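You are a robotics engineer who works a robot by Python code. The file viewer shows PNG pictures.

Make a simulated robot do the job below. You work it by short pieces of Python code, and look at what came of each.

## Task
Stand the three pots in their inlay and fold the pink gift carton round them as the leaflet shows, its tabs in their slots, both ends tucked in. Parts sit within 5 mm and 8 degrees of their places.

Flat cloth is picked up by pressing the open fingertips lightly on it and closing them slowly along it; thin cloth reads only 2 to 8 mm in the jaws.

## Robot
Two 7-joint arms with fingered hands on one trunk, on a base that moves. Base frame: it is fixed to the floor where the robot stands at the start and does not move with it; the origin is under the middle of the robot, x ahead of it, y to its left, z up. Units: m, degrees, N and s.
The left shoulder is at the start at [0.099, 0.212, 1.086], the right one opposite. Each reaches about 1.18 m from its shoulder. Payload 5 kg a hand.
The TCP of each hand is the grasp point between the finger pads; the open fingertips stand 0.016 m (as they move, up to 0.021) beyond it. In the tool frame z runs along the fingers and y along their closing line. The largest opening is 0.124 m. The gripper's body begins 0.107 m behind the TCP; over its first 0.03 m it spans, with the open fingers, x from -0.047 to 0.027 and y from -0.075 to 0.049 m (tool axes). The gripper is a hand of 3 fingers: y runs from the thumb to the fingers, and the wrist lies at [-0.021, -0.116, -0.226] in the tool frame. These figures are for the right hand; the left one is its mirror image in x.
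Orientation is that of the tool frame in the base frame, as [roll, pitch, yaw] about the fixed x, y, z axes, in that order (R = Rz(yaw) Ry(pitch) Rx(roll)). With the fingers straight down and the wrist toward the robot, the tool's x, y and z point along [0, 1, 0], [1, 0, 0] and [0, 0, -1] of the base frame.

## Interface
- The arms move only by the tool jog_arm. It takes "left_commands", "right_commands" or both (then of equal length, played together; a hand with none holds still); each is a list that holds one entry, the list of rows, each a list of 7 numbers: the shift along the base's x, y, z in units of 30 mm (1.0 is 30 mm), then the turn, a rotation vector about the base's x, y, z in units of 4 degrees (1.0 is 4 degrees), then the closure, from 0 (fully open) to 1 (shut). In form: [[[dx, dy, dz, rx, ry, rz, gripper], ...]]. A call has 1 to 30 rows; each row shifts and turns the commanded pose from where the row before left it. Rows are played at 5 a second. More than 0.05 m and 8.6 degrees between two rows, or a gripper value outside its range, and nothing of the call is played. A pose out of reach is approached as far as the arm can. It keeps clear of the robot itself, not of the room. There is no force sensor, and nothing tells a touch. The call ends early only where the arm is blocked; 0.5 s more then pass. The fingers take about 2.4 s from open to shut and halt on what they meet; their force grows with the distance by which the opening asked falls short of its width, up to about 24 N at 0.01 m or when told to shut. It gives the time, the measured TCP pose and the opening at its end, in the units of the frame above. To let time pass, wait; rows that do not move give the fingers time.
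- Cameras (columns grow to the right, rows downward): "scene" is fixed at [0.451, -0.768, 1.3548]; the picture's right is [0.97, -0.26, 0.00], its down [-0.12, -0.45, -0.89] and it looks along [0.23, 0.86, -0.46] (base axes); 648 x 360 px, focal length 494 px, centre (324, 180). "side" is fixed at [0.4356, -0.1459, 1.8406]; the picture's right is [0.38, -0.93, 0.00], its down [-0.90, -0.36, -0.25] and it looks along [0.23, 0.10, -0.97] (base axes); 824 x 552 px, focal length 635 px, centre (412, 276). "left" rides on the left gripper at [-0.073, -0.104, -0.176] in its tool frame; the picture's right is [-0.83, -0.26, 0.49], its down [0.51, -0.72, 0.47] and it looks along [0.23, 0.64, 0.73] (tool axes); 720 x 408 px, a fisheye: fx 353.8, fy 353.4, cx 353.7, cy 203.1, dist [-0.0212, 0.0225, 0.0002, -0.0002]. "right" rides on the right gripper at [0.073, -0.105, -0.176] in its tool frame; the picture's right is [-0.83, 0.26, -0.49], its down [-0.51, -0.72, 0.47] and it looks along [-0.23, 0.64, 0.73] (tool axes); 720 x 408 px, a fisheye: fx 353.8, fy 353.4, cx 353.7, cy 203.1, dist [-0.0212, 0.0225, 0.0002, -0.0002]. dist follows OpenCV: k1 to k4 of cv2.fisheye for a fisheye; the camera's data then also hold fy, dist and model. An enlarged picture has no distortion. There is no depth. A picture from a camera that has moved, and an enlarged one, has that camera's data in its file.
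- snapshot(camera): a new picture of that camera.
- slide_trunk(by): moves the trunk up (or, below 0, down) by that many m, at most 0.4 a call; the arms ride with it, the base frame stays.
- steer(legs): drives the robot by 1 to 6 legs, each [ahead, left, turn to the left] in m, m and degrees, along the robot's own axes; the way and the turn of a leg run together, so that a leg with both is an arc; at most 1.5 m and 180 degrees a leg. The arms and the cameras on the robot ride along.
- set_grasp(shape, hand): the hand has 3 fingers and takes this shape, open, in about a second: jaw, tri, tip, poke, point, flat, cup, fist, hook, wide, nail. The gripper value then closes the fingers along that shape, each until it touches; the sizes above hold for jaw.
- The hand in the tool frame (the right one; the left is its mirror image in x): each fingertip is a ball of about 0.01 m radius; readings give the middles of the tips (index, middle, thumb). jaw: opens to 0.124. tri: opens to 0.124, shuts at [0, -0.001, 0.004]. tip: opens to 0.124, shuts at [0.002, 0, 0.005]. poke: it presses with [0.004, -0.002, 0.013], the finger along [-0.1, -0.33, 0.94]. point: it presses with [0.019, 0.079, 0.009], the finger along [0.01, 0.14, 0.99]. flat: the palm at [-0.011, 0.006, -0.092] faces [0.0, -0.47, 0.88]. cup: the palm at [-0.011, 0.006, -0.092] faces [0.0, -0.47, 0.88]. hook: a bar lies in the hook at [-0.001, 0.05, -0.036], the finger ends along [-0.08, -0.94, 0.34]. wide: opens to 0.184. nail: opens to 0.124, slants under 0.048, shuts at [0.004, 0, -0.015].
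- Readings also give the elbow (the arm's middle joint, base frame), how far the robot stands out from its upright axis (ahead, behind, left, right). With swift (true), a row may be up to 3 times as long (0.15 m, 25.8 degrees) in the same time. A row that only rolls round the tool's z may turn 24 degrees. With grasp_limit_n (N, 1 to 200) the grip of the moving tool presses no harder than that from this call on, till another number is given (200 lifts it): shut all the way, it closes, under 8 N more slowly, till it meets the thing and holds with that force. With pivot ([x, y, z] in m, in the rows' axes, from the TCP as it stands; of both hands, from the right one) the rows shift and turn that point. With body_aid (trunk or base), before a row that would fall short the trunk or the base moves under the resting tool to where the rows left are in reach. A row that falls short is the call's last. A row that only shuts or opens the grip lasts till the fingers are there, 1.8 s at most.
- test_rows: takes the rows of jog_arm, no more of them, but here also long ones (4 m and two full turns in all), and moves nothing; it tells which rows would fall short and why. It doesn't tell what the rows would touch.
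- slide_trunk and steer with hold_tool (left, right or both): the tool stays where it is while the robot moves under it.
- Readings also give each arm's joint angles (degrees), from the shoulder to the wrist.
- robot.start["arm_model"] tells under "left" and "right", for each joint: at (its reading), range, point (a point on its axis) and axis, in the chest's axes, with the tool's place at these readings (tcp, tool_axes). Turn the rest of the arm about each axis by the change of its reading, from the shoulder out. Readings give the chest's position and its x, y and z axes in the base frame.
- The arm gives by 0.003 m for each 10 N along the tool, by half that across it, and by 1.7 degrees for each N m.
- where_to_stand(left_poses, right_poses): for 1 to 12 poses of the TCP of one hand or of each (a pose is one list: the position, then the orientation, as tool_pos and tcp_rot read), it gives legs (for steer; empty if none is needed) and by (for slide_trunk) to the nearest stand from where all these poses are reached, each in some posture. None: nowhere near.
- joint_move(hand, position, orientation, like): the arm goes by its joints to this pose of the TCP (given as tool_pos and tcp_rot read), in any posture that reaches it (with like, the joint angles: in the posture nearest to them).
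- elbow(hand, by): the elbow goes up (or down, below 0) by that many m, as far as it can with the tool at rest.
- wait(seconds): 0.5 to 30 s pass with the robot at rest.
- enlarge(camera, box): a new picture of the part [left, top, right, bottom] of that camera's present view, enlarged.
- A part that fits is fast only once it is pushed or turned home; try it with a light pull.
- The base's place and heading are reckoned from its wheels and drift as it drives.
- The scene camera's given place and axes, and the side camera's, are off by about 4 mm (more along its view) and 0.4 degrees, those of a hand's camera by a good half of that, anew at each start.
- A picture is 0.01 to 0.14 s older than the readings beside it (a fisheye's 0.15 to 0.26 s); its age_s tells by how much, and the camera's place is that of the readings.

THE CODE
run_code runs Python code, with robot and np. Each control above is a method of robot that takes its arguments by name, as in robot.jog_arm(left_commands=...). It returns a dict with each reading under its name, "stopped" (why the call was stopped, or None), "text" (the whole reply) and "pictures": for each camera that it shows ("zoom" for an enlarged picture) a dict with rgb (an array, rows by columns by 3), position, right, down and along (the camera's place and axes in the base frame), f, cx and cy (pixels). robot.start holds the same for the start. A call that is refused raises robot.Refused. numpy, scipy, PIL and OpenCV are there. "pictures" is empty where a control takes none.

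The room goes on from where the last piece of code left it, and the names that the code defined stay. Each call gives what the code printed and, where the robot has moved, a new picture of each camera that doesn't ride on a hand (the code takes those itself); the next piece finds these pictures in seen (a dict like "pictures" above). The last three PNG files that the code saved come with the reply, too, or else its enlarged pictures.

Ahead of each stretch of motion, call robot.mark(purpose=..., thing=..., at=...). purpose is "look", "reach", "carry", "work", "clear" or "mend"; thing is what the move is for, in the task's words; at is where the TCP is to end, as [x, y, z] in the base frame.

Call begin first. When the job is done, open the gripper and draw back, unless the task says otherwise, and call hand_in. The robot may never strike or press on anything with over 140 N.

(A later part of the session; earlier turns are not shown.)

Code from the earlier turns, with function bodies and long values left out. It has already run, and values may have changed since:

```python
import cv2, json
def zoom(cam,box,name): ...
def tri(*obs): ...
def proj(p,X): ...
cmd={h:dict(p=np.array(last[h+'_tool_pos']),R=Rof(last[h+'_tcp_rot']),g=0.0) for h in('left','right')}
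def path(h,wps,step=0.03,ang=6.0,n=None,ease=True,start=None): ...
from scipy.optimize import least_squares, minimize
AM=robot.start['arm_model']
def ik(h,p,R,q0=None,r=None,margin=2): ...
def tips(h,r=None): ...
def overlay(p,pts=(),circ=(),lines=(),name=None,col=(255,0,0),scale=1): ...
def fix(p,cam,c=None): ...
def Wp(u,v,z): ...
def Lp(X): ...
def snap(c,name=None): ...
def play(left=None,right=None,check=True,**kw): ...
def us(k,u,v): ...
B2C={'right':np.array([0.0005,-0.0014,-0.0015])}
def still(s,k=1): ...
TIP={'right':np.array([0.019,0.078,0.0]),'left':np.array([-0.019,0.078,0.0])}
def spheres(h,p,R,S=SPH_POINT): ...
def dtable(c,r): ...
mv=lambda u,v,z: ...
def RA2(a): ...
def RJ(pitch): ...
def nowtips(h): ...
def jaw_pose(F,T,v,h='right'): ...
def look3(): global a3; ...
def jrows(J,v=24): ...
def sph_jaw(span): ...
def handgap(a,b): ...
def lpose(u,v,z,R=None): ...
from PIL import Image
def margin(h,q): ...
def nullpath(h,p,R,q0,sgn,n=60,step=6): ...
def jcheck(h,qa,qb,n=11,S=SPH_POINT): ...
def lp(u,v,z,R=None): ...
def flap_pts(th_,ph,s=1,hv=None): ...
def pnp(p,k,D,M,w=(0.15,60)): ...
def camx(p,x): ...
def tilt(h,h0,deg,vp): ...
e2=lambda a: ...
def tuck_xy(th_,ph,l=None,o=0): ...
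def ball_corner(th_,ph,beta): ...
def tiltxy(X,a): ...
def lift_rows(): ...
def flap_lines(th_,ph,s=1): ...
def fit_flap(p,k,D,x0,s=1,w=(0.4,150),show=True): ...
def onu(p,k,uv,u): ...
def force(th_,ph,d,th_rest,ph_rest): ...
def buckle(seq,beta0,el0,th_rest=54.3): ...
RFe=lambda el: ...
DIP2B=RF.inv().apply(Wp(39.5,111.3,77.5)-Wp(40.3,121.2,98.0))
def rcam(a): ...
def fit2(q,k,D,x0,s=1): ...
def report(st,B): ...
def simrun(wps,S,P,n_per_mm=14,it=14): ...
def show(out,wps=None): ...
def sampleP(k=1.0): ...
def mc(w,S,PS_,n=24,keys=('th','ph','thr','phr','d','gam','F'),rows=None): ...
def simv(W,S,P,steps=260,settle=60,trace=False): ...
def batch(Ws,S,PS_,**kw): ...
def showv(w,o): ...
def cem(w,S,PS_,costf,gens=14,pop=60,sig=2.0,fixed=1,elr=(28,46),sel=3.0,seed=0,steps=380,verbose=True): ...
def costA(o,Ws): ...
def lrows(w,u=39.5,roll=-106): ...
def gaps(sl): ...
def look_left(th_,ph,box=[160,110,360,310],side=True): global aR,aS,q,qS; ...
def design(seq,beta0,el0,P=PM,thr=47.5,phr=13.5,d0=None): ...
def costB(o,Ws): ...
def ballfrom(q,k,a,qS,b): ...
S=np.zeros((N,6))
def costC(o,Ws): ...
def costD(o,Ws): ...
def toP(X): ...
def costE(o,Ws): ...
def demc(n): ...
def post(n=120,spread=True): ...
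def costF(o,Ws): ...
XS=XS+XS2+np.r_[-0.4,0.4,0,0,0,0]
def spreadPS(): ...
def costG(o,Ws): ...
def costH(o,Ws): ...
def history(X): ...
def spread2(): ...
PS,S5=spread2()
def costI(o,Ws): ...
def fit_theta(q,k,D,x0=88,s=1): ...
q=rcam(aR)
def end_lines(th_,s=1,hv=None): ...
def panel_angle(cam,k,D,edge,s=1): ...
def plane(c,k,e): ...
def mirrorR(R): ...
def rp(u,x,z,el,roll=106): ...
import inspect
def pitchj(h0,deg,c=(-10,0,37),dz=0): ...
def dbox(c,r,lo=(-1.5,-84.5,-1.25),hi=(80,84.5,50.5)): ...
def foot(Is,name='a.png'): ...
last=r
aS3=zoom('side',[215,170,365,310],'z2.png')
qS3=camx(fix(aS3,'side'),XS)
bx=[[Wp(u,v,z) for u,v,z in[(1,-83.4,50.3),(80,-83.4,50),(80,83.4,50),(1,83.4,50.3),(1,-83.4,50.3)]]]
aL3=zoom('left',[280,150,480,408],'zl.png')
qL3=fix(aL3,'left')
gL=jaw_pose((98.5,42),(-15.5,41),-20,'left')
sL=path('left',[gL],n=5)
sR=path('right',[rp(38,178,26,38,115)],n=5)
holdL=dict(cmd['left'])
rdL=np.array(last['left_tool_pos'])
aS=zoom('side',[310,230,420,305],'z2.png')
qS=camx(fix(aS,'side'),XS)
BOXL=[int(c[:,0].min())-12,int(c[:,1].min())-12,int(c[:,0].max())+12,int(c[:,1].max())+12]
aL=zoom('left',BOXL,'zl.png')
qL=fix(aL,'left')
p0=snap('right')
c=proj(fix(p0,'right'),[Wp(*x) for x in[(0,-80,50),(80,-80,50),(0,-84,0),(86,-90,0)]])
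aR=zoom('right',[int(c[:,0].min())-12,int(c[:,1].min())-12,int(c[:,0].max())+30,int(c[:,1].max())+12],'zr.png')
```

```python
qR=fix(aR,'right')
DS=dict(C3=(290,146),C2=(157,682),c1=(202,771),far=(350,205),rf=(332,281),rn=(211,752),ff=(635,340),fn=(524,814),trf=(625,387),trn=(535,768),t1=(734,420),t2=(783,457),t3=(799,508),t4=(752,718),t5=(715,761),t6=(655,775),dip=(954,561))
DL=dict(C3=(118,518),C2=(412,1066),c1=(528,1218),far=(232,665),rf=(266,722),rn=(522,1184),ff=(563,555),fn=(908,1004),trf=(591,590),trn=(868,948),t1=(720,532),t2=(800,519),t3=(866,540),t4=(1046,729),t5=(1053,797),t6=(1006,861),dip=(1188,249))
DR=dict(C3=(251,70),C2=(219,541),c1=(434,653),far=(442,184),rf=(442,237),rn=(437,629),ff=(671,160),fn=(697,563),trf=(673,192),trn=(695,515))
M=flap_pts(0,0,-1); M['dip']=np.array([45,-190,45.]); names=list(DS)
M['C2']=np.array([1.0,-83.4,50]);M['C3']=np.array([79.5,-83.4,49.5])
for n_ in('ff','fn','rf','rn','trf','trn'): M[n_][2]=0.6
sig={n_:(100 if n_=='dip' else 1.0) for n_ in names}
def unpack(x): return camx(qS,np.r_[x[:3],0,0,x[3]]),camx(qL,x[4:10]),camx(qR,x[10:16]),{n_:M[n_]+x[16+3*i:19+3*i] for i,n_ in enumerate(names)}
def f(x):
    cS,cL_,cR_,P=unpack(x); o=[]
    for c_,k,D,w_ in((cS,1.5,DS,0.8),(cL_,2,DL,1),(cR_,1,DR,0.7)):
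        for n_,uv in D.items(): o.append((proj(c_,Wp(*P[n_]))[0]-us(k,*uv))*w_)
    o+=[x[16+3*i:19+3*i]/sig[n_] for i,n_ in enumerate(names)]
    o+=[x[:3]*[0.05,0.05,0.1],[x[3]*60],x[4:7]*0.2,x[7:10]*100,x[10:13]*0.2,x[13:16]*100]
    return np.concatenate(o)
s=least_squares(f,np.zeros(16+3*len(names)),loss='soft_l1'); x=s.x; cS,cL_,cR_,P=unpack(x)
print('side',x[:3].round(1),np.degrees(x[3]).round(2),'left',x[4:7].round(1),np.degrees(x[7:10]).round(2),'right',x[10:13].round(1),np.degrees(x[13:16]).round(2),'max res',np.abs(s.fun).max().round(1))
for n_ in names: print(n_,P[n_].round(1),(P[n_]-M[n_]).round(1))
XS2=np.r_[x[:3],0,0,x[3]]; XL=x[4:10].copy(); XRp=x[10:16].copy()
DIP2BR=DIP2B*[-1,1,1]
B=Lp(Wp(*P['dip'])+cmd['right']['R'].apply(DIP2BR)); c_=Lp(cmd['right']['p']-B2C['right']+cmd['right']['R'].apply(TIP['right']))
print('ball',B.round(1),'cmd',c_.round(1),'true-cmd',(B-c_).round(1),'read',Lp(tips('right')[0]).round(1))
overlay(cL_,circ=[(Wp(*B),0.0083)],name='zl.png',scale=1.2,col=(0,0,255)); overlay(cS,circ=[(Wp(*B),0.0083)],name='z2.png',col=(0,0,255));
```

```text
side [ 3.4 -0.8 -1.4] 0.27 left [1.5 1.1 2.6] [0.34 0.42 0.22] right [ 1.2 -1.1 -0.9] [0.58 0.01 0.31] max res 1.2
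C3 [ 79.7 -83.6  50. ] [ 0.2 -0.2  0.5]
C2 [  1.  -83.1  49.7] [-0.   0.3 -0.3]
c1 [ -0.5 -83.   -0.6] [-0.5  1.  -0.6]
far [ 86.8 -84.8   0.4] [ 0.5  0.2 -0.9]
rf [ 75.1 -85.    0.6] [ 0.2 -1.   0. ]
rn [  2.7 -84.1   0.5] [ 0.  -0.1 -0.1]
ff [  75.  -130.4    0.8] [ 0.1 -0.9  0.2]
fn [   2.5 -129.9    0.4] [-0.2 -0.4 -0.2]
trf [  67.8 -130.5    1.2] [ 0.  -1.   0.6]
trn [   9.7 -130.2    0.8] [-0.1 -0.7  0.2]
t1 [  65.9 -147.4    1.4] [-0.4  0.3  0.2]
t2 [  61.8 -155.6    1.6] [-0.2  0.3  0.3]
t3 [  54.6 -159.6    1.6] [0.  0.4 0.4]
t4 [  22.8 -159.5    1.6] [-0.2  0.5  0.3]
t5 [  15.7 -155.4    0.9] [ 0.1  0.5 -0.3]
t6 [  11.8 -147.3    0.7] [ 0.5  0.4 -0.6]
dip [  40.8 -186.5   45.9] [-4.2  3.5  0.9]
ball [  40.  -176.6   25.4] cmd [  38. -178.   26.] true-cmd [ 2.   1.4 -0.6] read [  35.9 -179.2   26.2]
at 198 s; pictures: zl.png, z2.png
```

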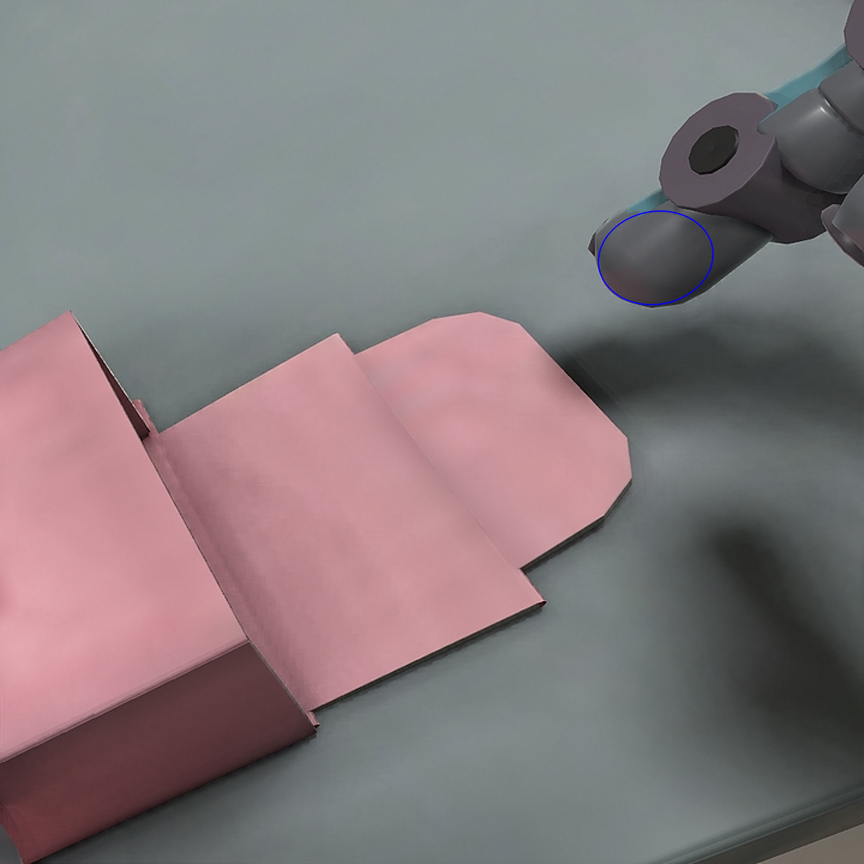

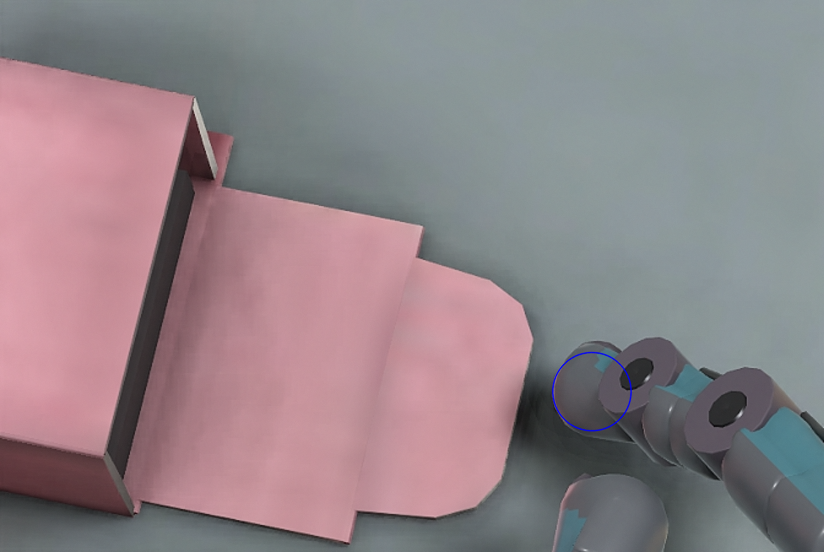

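```python
def rr(x,z,el,roll=106,u=37): return rp(u,x+3,z+0.5,el,roll)
def lcam(a):
    p=camx(fix(a,'left'),XL); p['position']=p['position']+rdL-np.array(last['left_tool_pos'])+cmd['left']['p']-holdL['p']; return p
def scam(a): return camx(camx(fix(a,'side'),XS),XS2)
def chk(w):
    q=last['right_joint angles']
    for a in w:
        p=rr(*a); c,r_=spheres('right',p[0],p[1]); q,e,_=ik('right',p[0],p[1],q)
        print(a,'tab %.0f'%dtable(c,r_).min(),'box %.0f'%dbox(c,r_)[1:].min(),handgap((c,r_),spheres('left',holdL['p'],holdL['R'],sph_jaw(98))),q.round(0),'m %.0f'%margin('right',q),round(e,1))
chk([(176,12,38,115),(168,10.7,38,115),(161.6,11.8,38,115),(153.6,36.6,38,112),(138,58,38,108),(110,78,38),(88,66,40),(78,75,36),(69.5,72.5,34),(95,87,44),(137.5,69,58),(122,50,56),(114,45.3,42),(110.5,44.8,35),(121,61.7,39),(99,52.8,38),(102.5,47.6,45),(93.3,51.3,44),(90.5,53.5,37),(90.5,54,21),(88.7,56,15),(103,61,20),(123.5,34,30),(87.5,37,30)])
print(AM['right']['range'])
```

```text
(176, 12, 38, 115) tab 5 box 90 (100.0, (17, 18)) [ 13.  81. -16. 120.  86. -27.  58.] m 24 0.0
(168, 10.7, 38, 115) tab 3 box 82 (92.3, (17, 18)) [ 13.  80. -17. 120.  84. -28.  60.] m 24 0.0
(161.6, 11.8, 38, 115) tab 5 box 76 (86.1, (17, 18)) [ 14.  79. -17. 121.  82. -29.  62.] m 23 0.0
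(153.6, 36.6, 38, 112) tab 29 box 73 (86.4, (17, 18)) [ 13.  82. -16. 123.  84. -27.  59.] m 21 0.0
(138, 58, 38, 108) tab 51 box 60 (83.6, (17, 18)) [ 13.  82. -15. 124.  86. -25.  56.] m 20 0.0
(110, 78, 38) tab 71 box 44 (57.7, (7, 18)) [ 15.  80. -15. 127.  80. -28.  61.] m 17 0.0
(88, 66, 40) tab 59 box 21 (44.3, (17, 18)) [ 18.  75. -17. 128.  70. -34.  67.] m 16 0.0
(78, 75, 36) tab 67 box 25 (41.3, (8, 18)) [ 18.  74. -16. 128.  74. -31.  65.] m 16 0.0
(69.5, 72.5, 34) tab 64 box 21 (40.0, (6, 12)) [ 18.  73. -17. 128.  75. -31.  64.] m 16 0.0
(95, 87, 44) tab 80 box 43 (31.1, (8, 18)) [ 20.  77. -15. 131.  68. -38.  70.] m 13 0.0
(137.5, 69, 58) tab 62 box 60 (43.4, (17, 18)) [ 22.  78. -16. 131.  58. -47.  71.] m 13 0.0
(122, 50, 56) tab 43 box 39 (28.8, (17, 18)) [ 22.  75. -18. 131.  56. -46.  71.] m 13 0.0
(114, 45.3, 42) tab 38 box 33 (53.4, (17, 18)) [ 16.  76. -16. 126.  72. -31.  62.] m 18 0.0
(110.5, 44.8, 35) tab 36 box 30 (68.8, (17, 18)) [ 13.  75. -14. 123.  84. -27.  53.] m 21 0.0
(121, 61.7, 39) tab 54 box 45 (70.7, (17, 18)) [ 13.  79. -13. 125.  80. -28.  58.] m 19 0.0
(99, 52.8, 38) tab 46 box 21 (52.7, (17, 18)) [ 15.  74. -15. 126.  75. -31.  61.] m 18 0.0
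(102.5, 47.6, 45) tab 40 box 22 (37.9, (17, 18)) [ 17.  73. -15. 128.  65. -38.  66.] m 16 0.0
(93.3, 51.3, 44) tab 44 box 15 (34.8, (17, 18)) [ 18.  72. -15. 129.  65. -38.  67.] m 15 0.0
(90.5, 53.5, 37) tab 46 box 14 (48.4, (17, 18)) [ 15.  72. -14. 126.  75. -32.  61.] m 18 0.0
(90.5, 54, 21) tab 37 box 14 (64.6, (0, 11)) [  7.  60.  -3. 120.  99. -36.  38.] m 24 0.0
(88.7, 56, 15) tab 35 box 13 (63.0, (0, 11)) [  7.  55.  -1. 118. 106. -38.  33.] m 26 0.0
(103, 61, 20) tab 43 box 29 (75.2, (0, 11)) [  6.  59.  -0. 119. 102. -37.  36.] m 25 0.0
(123.5, 34, 30) tab 23 box 44 (94.1, (0, 0)) [  6.  63.  -2. 120.  92. -36.  40.] m 24 0.0
(87.5, 37, 30) tab 26 box 8 (62.0, (17, 18)) [  9.  62.  -6. 123.  84. -37.  48.] m 21 0.0
[[-66.0, 170.0], [-23.0, 147.0], [-147.0, 147.0], [2.0, 144.0], [-164.0, 164.0], [-115.0, 115.0], [-172.0, 172.0]]
at 198 s; pictures: none, as the robot has not moved
```

```python
sR=[rr(175,21,38,115),rr(173.5,14,38,115),rr(171,11.3,38,115),rr(168,10.9,38,115)]
sL=[tilt('left',holdL,-d,83.4) for d in(1.2,2.8,4.2,5)]
robot.mark(purpose="reach",thing="green end flap of the pink gift carton",at=[float(x) for x in sR[-1][0]])
r=play(left=still(sL),right=still(sR))
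def look_right(th_=None,ph=0,box=None,k=1.5,side=True):
    global aL,q,aS,qS
    aL=zoom('left',box or BOXL,'zl.png'); q=lcam(aL)
    ball=cmd['right']['p']-B2C['right']+cmd['right']['R'].apply(TIP['right'])+mv(2,1.4,-0.6); print('ball est',Lp(ball).round(1),'read',Lp(tips('right')[0]).round(1))
    overlay(q,lines=flap_lines(th_,ph,-1) if th_ is not None else [],circ=[(ball,0.0083)],name='zl.png',scale=k,col=(0,0,255))
    if side: aS=zoom('side',[310,230,420,305],'z2.png'); qS=scam(aS)
look_right()
p0=snap('right'); aR=zoom('right',[200,120,400,300],'zr.png')
```

```text
left [0.6166, 0.1323, 0.9143] [178.7, 4.9, 101.1] gap 0.0746 err mm [ 0.9  0.1 -1.7] deg [0.1 0.1 0.1] q [87.2, 17.0, -83.3, 113.3, 27.8, -97.3, 93.6]
right [0.5613, -0.0256, 0.8852] [-152.0, -45.6, 64.2] gap 0.1191 err mm [-0.1 -1.   0.9] deg [-0.1 -0.3  0.1] q [13.1, 80.3, -16.5, 120.7, 83.3, -28.0, 60.0]
t 200.1 stopped None
ball est [  39.  -169.6   10.8] read [  35.2 -173.1   10.6]
at 200 s; pictures: scene, side, zl.png, z2.png, zr.png
```

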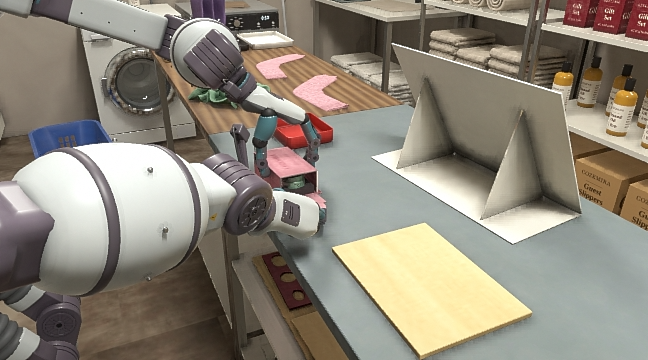

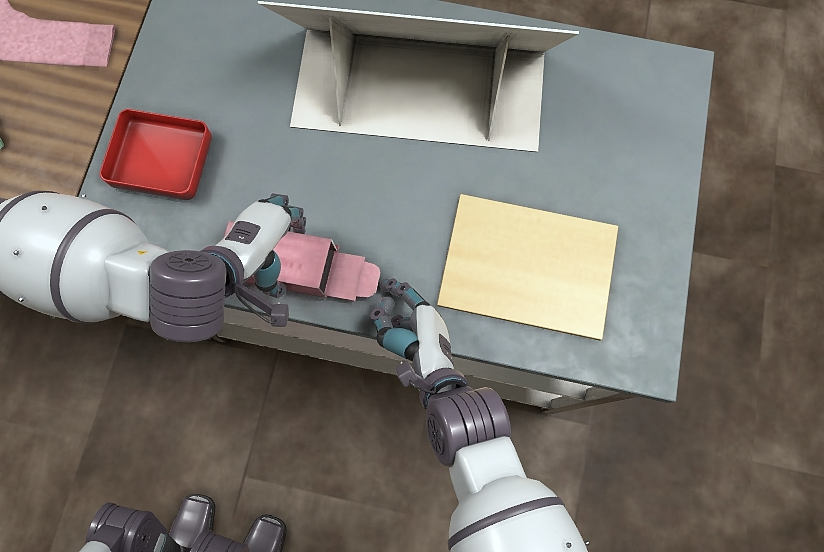

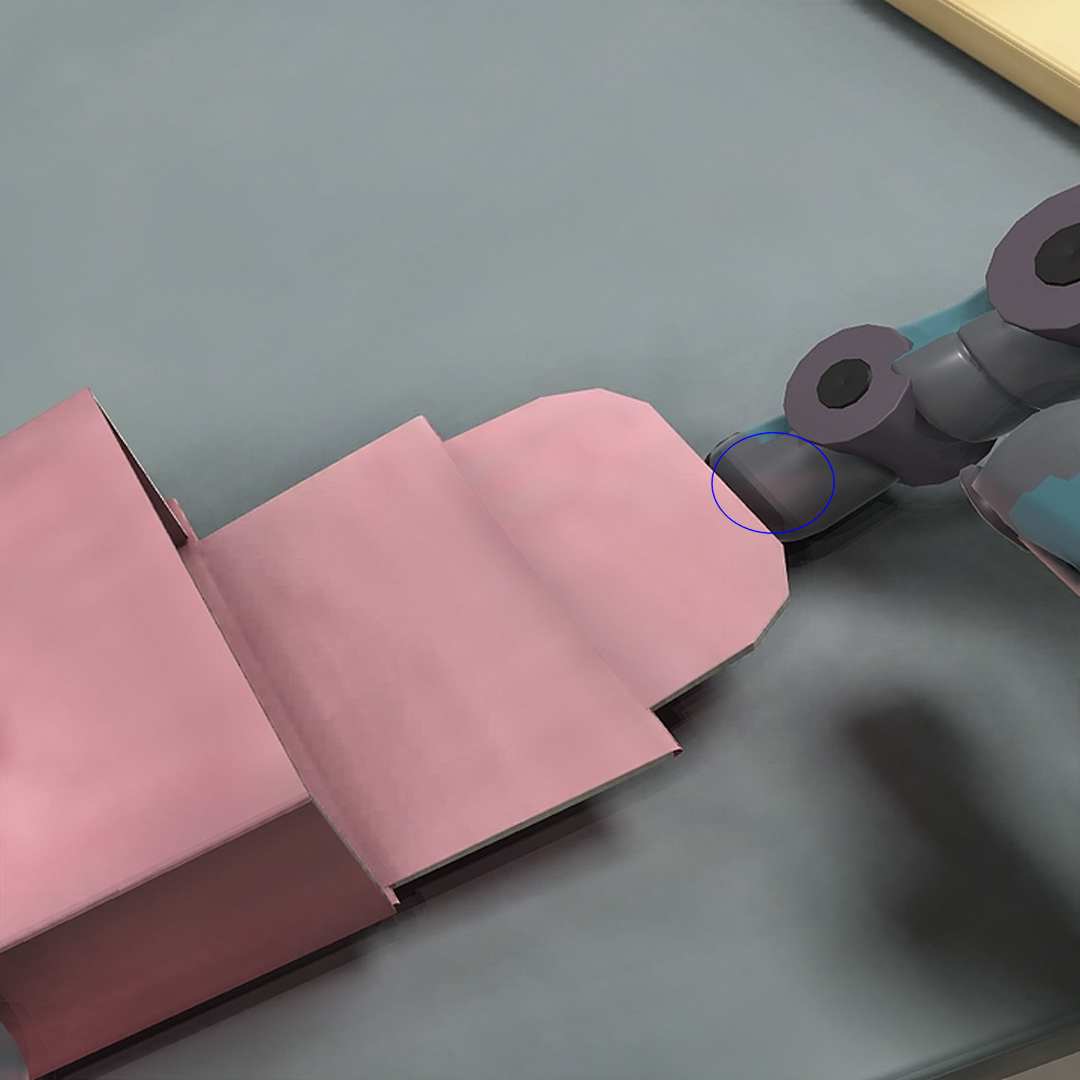

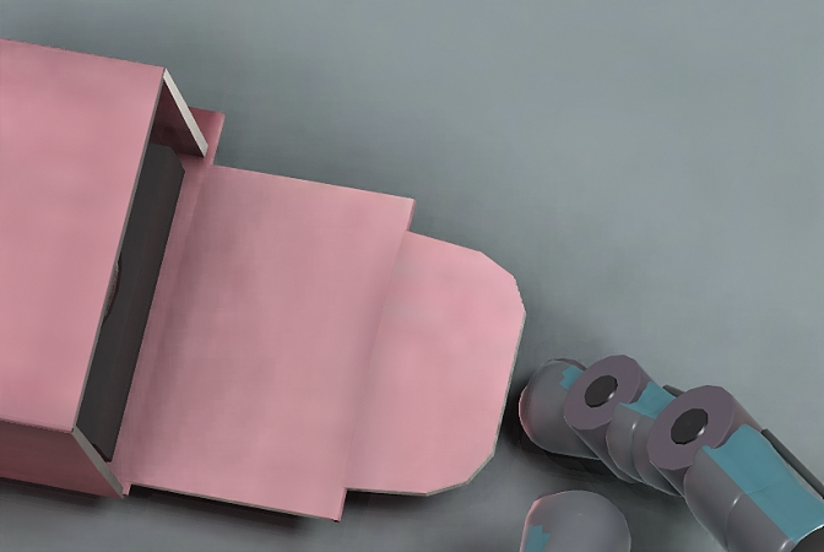

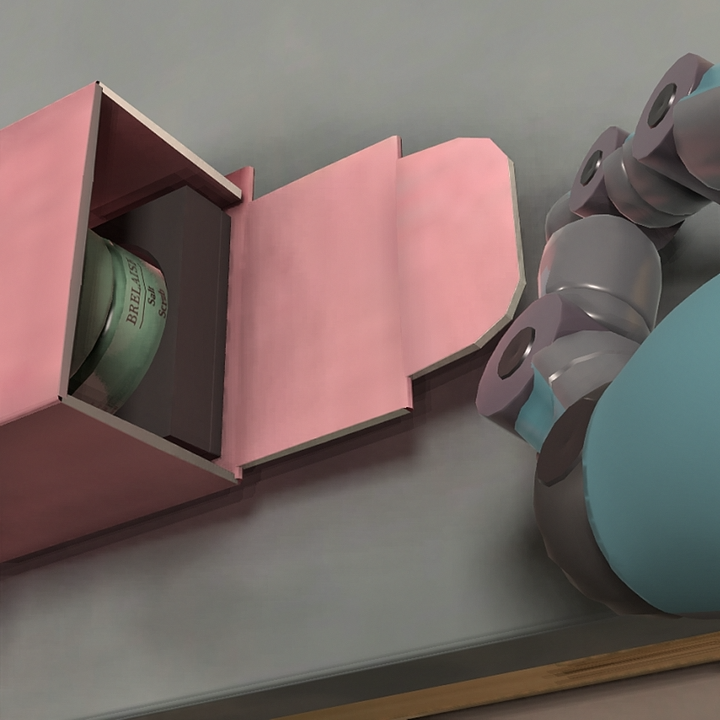

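```python
def T2(a,b,k=1.5):
    X,e=tri((q,*us(k,*a)),(qS,*b)); return Lp(X).round(1),e
def ballR(a,b,k=1.5):
    X,e=tri((q,*us(k,*a)),(qS,*b)); B=Lp(X+cmd['right']['R'].apply(DIP2BR)); c_=Lp(cmd['right']['p']-B2C['right']+cmd['right']['R'].apply(TIP['right']))
    print('dip',Lp(X).round(1),e,'ball',B.round(1),'true-cmd',(B-c_).round(1)); return B
print('t3',T2((651,405),(525,313)),'t4',T2((784,545),(494,453)),'C3',T2((89,389),(165,68)),'C2',T2((309,799),(73,429)))
B=ballR((844,383),(601,391))
```

```text
t3 (array([  54.3, -159. ,   24.2]), [0.0, 0.0]) t4 (array([  23. , -159. ,   23.8]), [0.1, 0.1]) C3 (array([ 80.6, -79. ,  64.5]), [0.0, 0.0]) C2 (array([  2.2, -78.2,  62.7]), [0.2, 0.2])
dip [  39.  -179.    31.3] [0.1, 0.1] ball [  38.2 -169.1   10.8] true-cmd [ 1.2  1.9 -0.6]
at 200 s; pictures: none, as the robot has not moved
```

```python
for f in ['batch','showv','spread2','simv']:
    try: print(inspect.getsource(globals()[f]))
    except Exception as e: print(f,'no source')
print({k:(np.round(v,2) if not hasattr(v,'shape') or np.size(v)<3 else (np.round(np.min(v),2),np.round(np.max(v),2),np.shape(v))) for k,v in PS.items()} if isinstance(PS,dict) else type(PS))
print(S if 'S' in globals() else None)
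```

```text
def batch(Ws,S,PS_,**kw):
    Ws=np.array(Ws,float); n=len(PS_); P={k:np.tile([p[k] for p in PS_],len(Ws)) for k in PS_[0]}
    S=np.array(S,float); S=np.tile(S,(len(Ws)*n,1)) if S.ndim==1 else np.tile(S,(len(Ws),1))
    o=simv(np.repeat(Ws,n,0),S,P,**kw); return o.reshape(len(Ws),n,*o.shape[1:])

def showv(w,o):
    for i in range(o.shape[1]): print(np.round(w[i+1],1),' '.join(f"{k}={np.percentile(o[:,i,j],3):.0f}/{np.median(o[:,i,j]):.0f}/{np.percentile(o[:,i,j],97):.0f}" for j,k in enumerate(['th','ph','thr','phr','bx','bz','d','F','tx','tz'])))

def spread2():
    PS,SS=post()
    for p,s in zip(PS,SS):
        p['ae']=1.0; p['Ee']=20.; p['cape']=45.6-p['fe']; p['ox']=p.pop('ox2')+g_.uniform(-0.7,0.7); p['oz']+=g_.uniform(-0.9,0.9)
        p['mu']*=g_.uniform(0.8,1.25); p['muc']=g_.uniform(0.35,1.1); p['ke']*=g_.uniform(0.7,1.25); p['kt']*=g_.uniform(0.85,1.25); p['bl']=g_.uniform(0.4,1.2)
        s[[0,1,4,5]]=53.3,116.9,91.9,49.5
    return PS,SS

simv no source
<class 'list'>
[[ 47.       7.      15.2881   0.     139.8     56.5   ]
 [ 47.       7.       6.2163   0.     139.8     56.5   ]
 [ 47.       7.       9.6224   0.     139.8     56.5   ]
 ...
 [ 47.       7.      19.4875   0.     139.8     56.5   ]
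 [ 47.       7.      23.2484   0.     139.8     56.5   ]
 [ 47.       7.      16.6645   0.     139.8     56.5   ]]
at 200 s; pictures: none, as the robot has not moved
```

```python
w=[(164,11.2,38,115),(161.8,11.9,38,115),(160.8,18.4,38,115),(158.8,24.6,38,114),(156.7,30.2,38,113),(153.6,36.6,38,112),(147.6,45.7,38,110),(137,56.5,38,108),(123,66.5,38,106),(108,71.5,38),(95,71,39),(86,71.5,39),(78,75,36),(69.5,72.5,34),(74,78,34),(82,84.5,36),(95,88,41),(112,88,48)]
sR=[rr(*a) for a in w]
sL=[tilt('left',holdL,-d,83.4) for d in(5,5,3.75,2.5,1.25,0)]
robot.mark(purpose="work",thing="green end flap of the pink gift carton, folded up",at=[float(x) for x in sR[-1][0]])
r=play(left=sL,right=still(sR))
look_right(45,17)
```

```text
left [0.6152, 0.128, 0.9069] [178.5, 0.0, 100.9] gap 0.075 err mm [-1.4  0.2  0. ] deg [ 0.  -0.1 -0.1] q [88.5, 14.3, -85.5, 110.7, 28.4, -100.3, 92.4]
right [0.5516, 0.0217, 0.9527] [-166.1, -40.4, 79.9] gap 0.0003 err mm [ 0.9 -1.3  1.6] deg [ 0.4 -0.1 -0. ] q [19.6, 79.6, -14.6, 130.9, 66.5, -38.2, 70.5]
t 204.2 stopped None
ball est [  39.  -113.6   87.9] read [  35.5 -117.1   89.4]
at 204 s; pictures: scene, side, zl.png, z2.png
```

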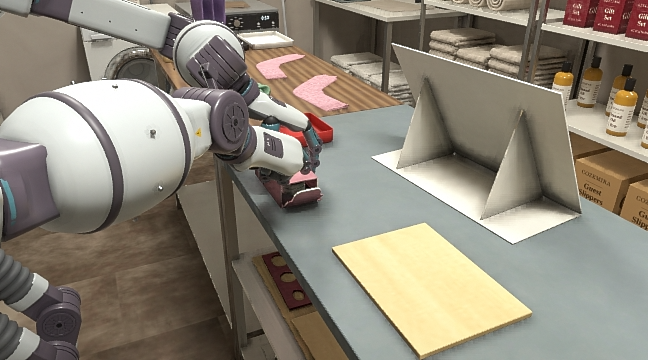

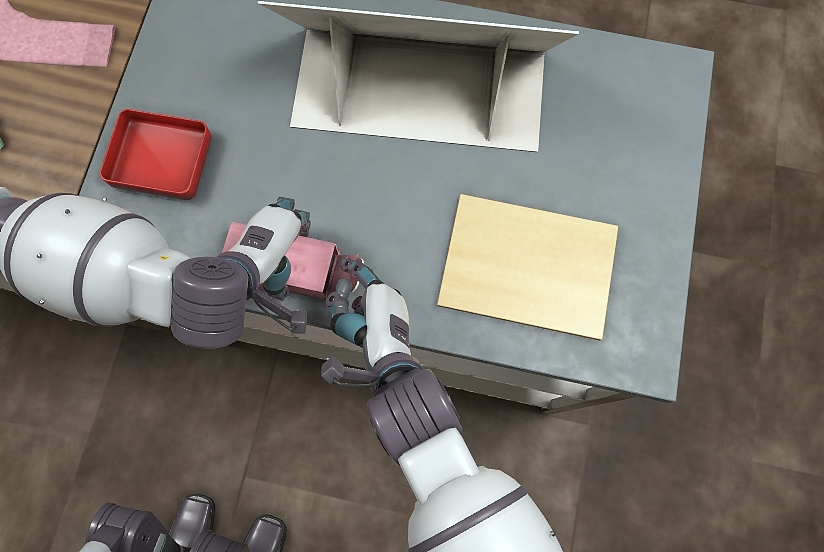

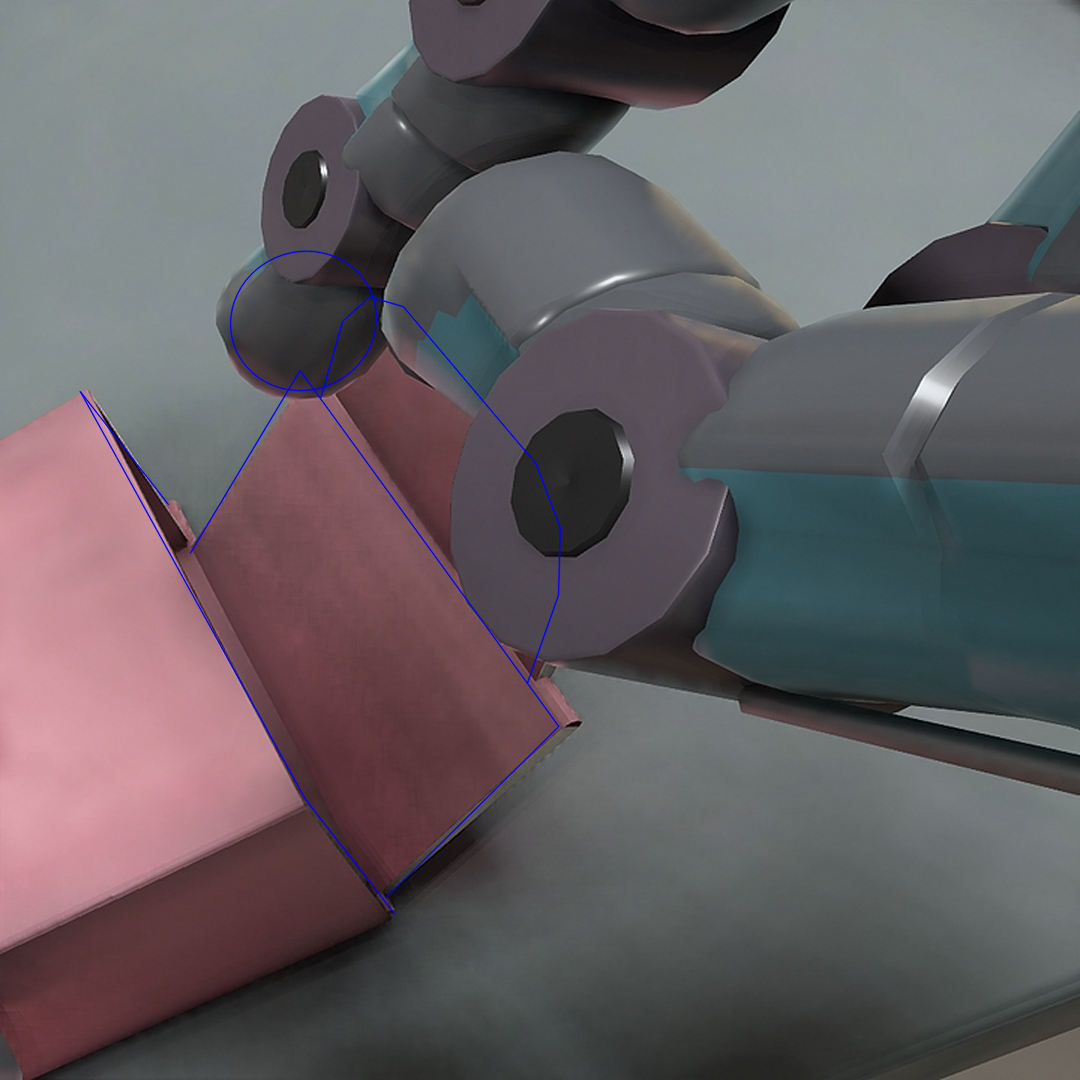

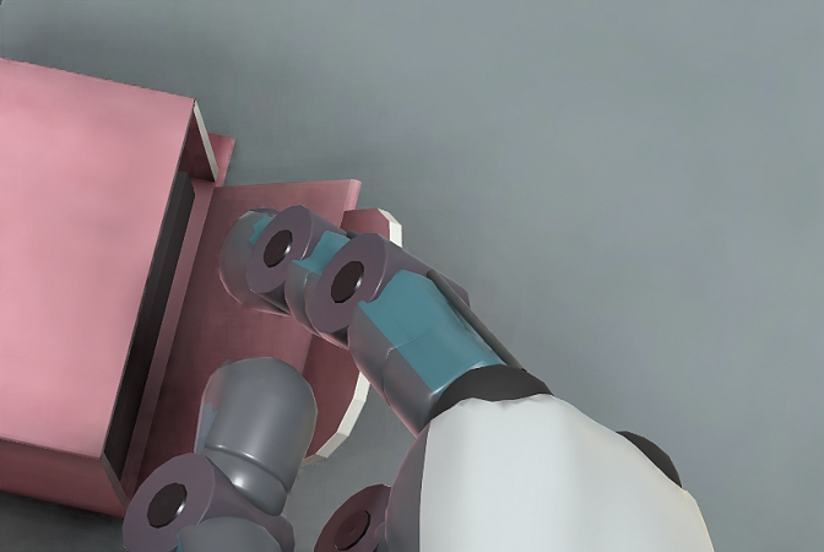

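```python
B=ballR((305,188),(278,248))
aS=zoom('side',[325,240,385,300],'z2.png'); qS=scam(aS)
overlay(qS,lines=flap_lines(43,14,-1),name='z2.png',scale=1.5,col=(0,0,255))
aR=zoom('right',[230,130,430,330],'zr.png'); qR=camx(fix(aR,'right'),XRp)
overlay(qR,lines=flap_lines(43,14,-1),name='zr.png',scale=1.5,col=(0,0,255))
aC=zoom('scene',[262,170,334,212],'z.png'); qC=fix(aC,'scene')
overlay(qC,lines=flap_lines(43,14,-1),name='z.png',scale=2,col=(0,0,255));
```

```text
dip [  35.3 -118.4  111.6] [0.3, 0.3] ball [  36.1 -112.2   89.6] true-cmd [-0.9  2.8  1.1]
at 204 s; pictures: z2.png, zr.png, z.png
```

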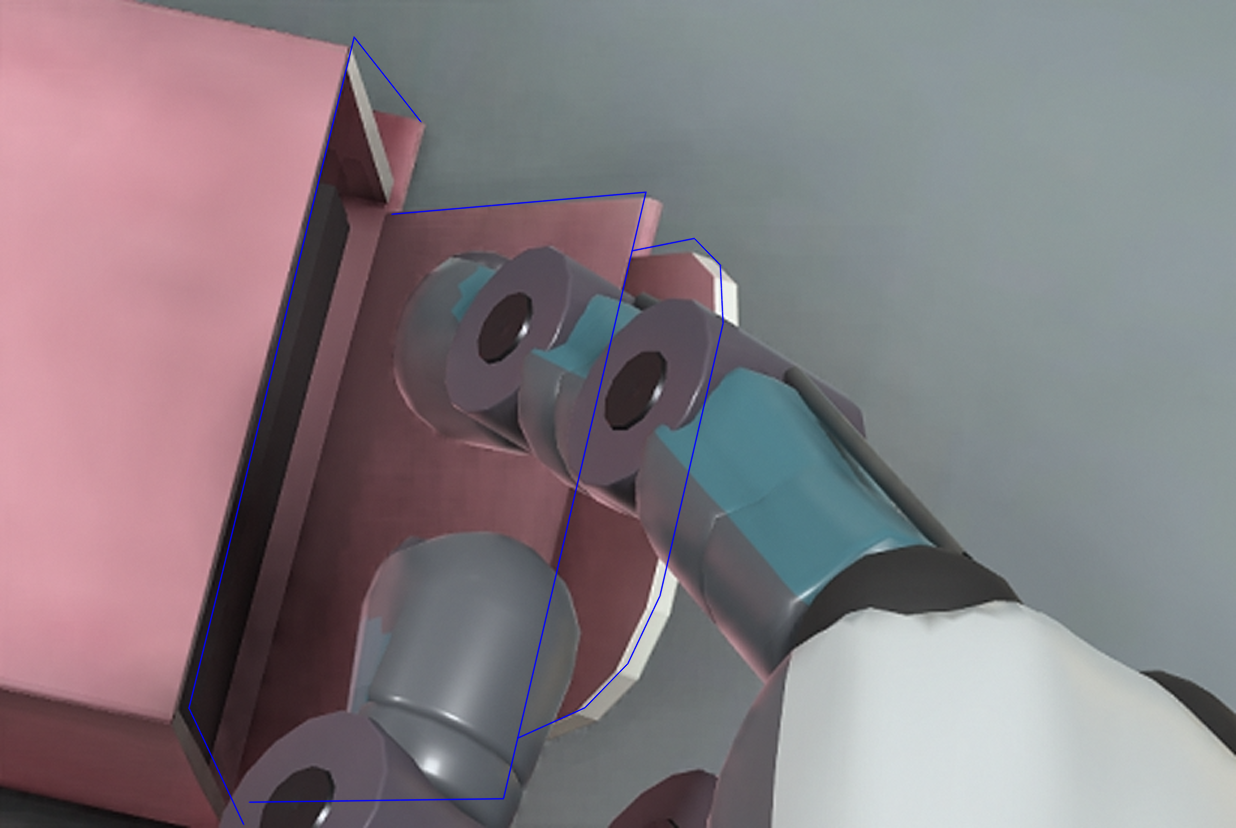

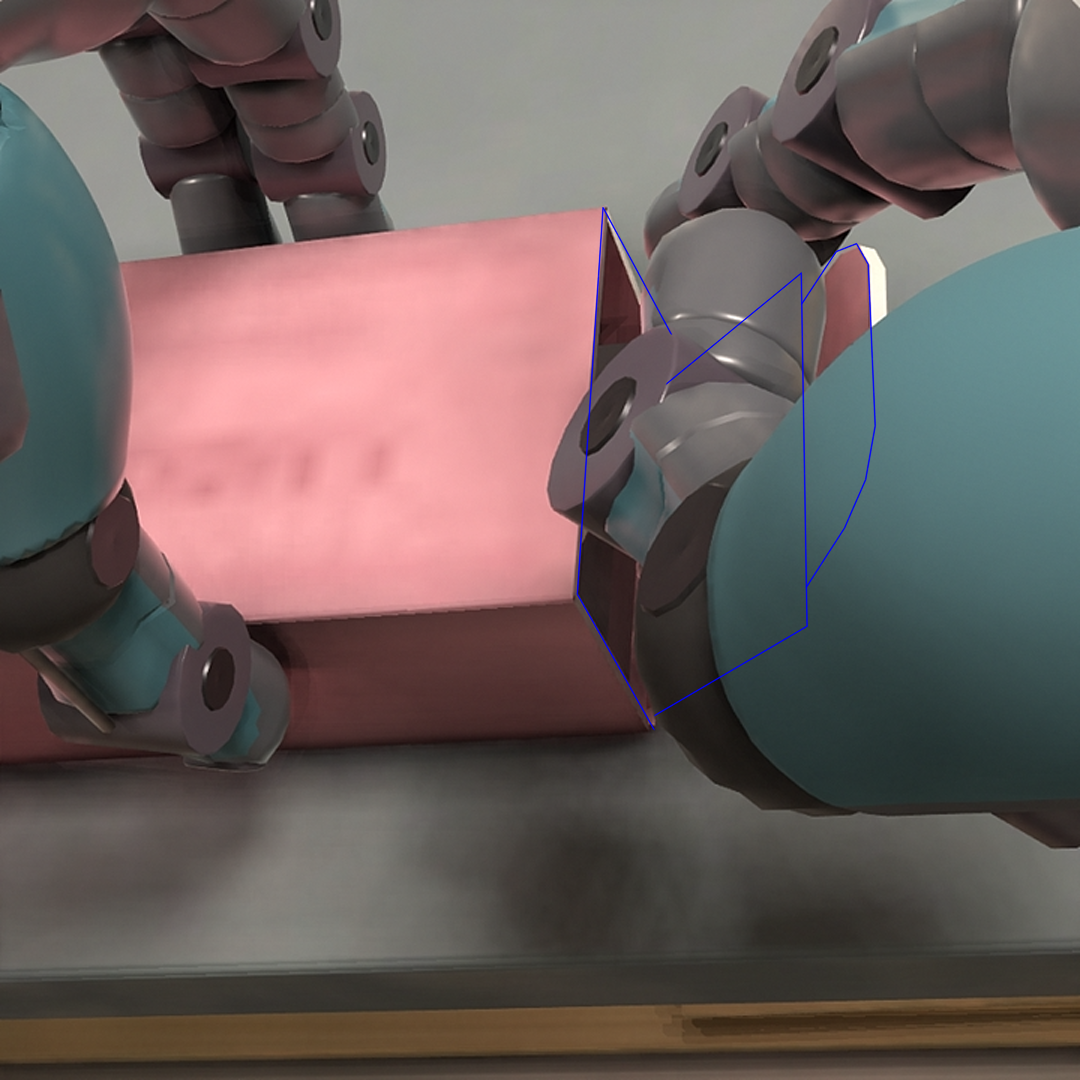

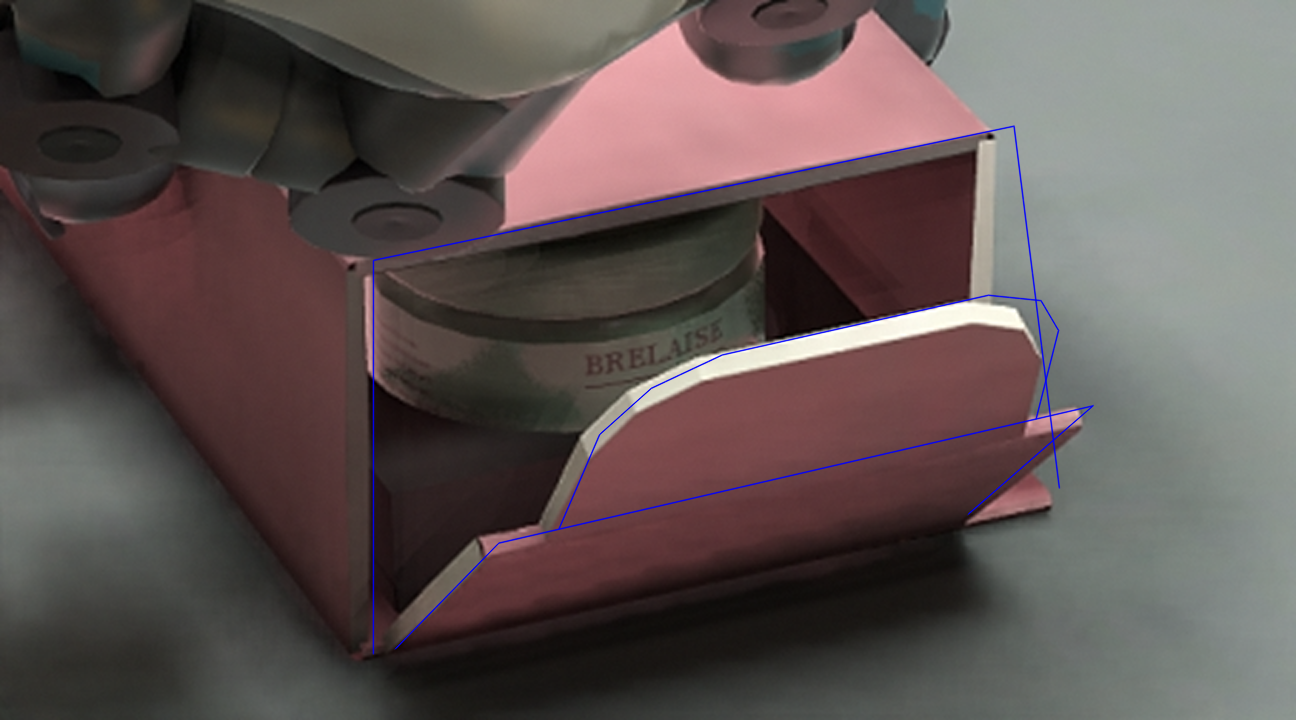

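```python
w=[(126,86,52),(138,78,56),(142.6,69,56),(142.6,65.3,56)]
sR=[rr(*a,u=38.5) for a in w]
robot.mark(purpose="reach",thing="tuck of the green end flap",at=[float(x) for x in sR[-1][0]])
r=play(right=still(sR))
look_right(43,15)
```

```text
left [0.6152, 0.128, 0.9069] [178.5, 0.0, 100.9] gap 0.075 err mm [-1.4  0.2  0. ] deg [ 0.  -0.1 -0.1] q [88.5, 14.3, -85.4, 110.7, 28.4, -100.3, 92.4]
right [0.5575, -0.0045, 0.9279] [-169.5, -32.4, 81.9] gap 0.0003 err mm [-0.4  2.  -0.2] deg [-0.1 -0.  -0. ] q [20.4, 79.4, -16.0, 130.3, 59.7, -43.2, 70.2]
t 205.5 stopped None
ball est [  40.5 -144.2   65.2] read [  36.4 -143.2   64.4]
at 206 s; pictures: scene, side, zl.png, z2.png
```

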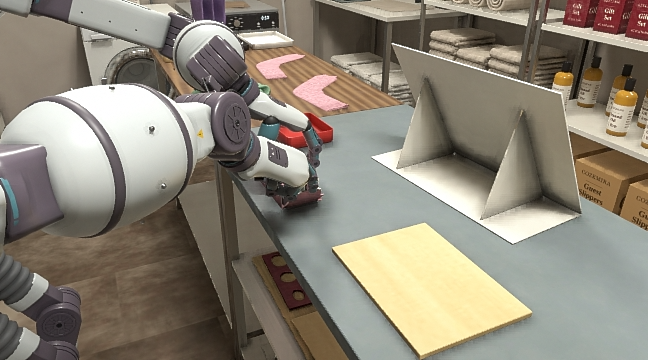

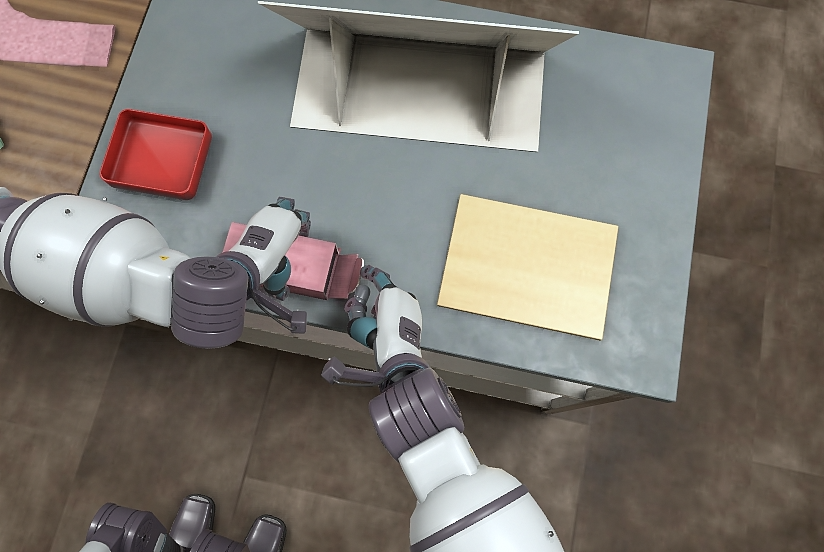

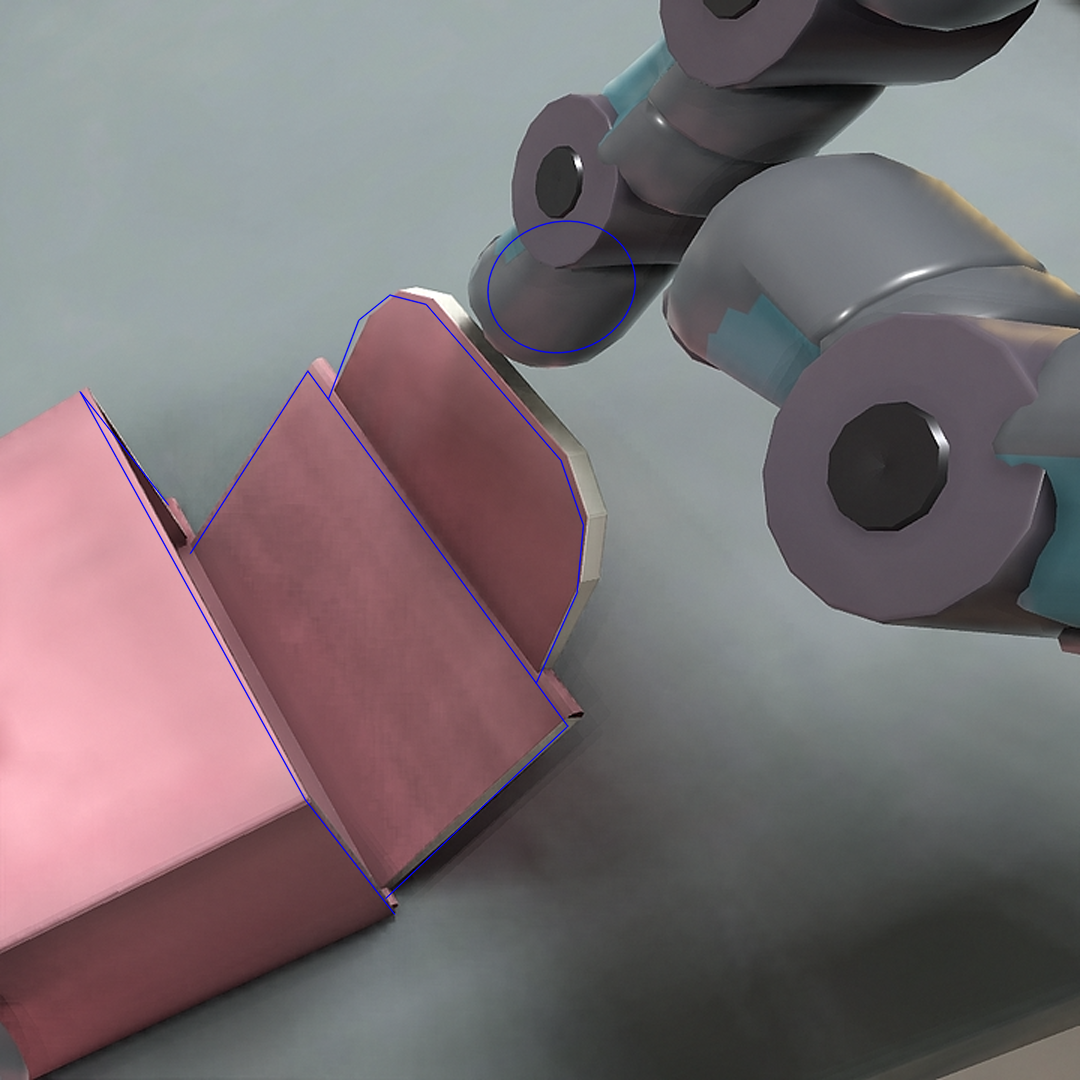

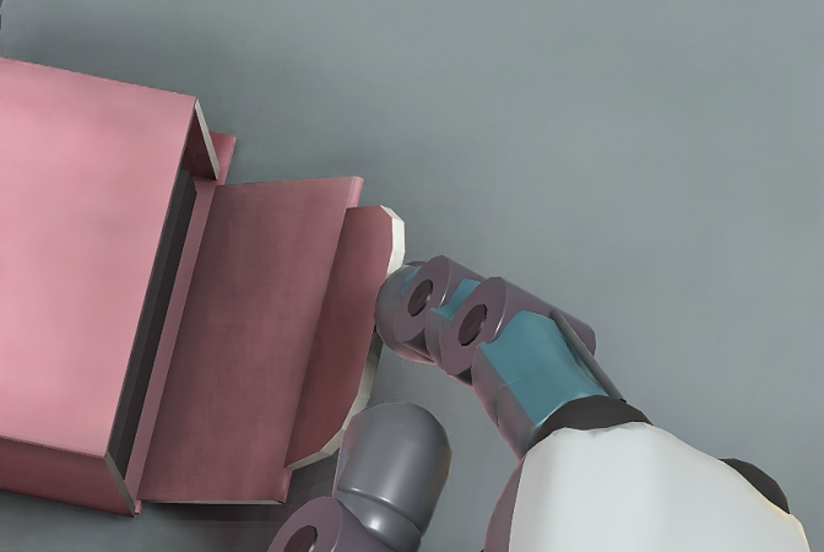

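```python
print('t3 in',T2((433,298),(391,245)),'t3 out',T2((453,295),(404,247)),'t2 in',T2((398,290),(391,220)),'t5 in',T2((587,516),(337,434)),'t4 in',T2((566,455),(357,400)))
B=ballR((559,181),(420,297))
x=fit2(q,1.5,dict(t3=(433,298),t3o=(453,295),t2=(398,290),t4=(566,455),t4o=(586,451),t5=(587,516),t5o=(607,513),fn=(574,720)),[43,15],-1)
tp=tuck_xy(*x); d=np.array([-B[1],B[2]])-tp; print('tip',tp.round(1),'dir',np.degrees(np.arctan2(d[1],d[0])).round(1),np.linalg.norm(d).round(1),'line',np.degrees(np.arctan2(tp[1],tp[0]-84)).round(1))
```

```text
t3 in (array([  53.8, -132.9,   59.5]), [0.4, 0.4]) t3 out (array([  54.3, -135.5,   57.3]), [0.7, 0.7]) t2 in (array([  60. , -131. ,   56.6]), [0.0, 0.0]) t5 in (array([  13. , -130.2,   60. ]), [0.5, 0.5]) t4 in (array([  20.6, -132.7,   61.5]), [0.6, 0.6])
dip [  36.9 -144.6   88.7] [0.2, 0.2] ball [  37.7 -141.5   66.2] true-cmd [-0.8  4.1  0.4]
theta,phi [43.6 11.2] tip [134.5  56.3] crease [116.9  31.4] res {'t3': 2.6, 't3o': 4.2, 't2': 2.4, 't4': 2.8, 't4o': 2.6, 't5': 4.8, 't5o': 4.3, 'fn': 7.5}
tip [134.5  56.3] dir 54.4 12.1 line 48.1
at 206 s; pictures: none, as the robot has not moved
```

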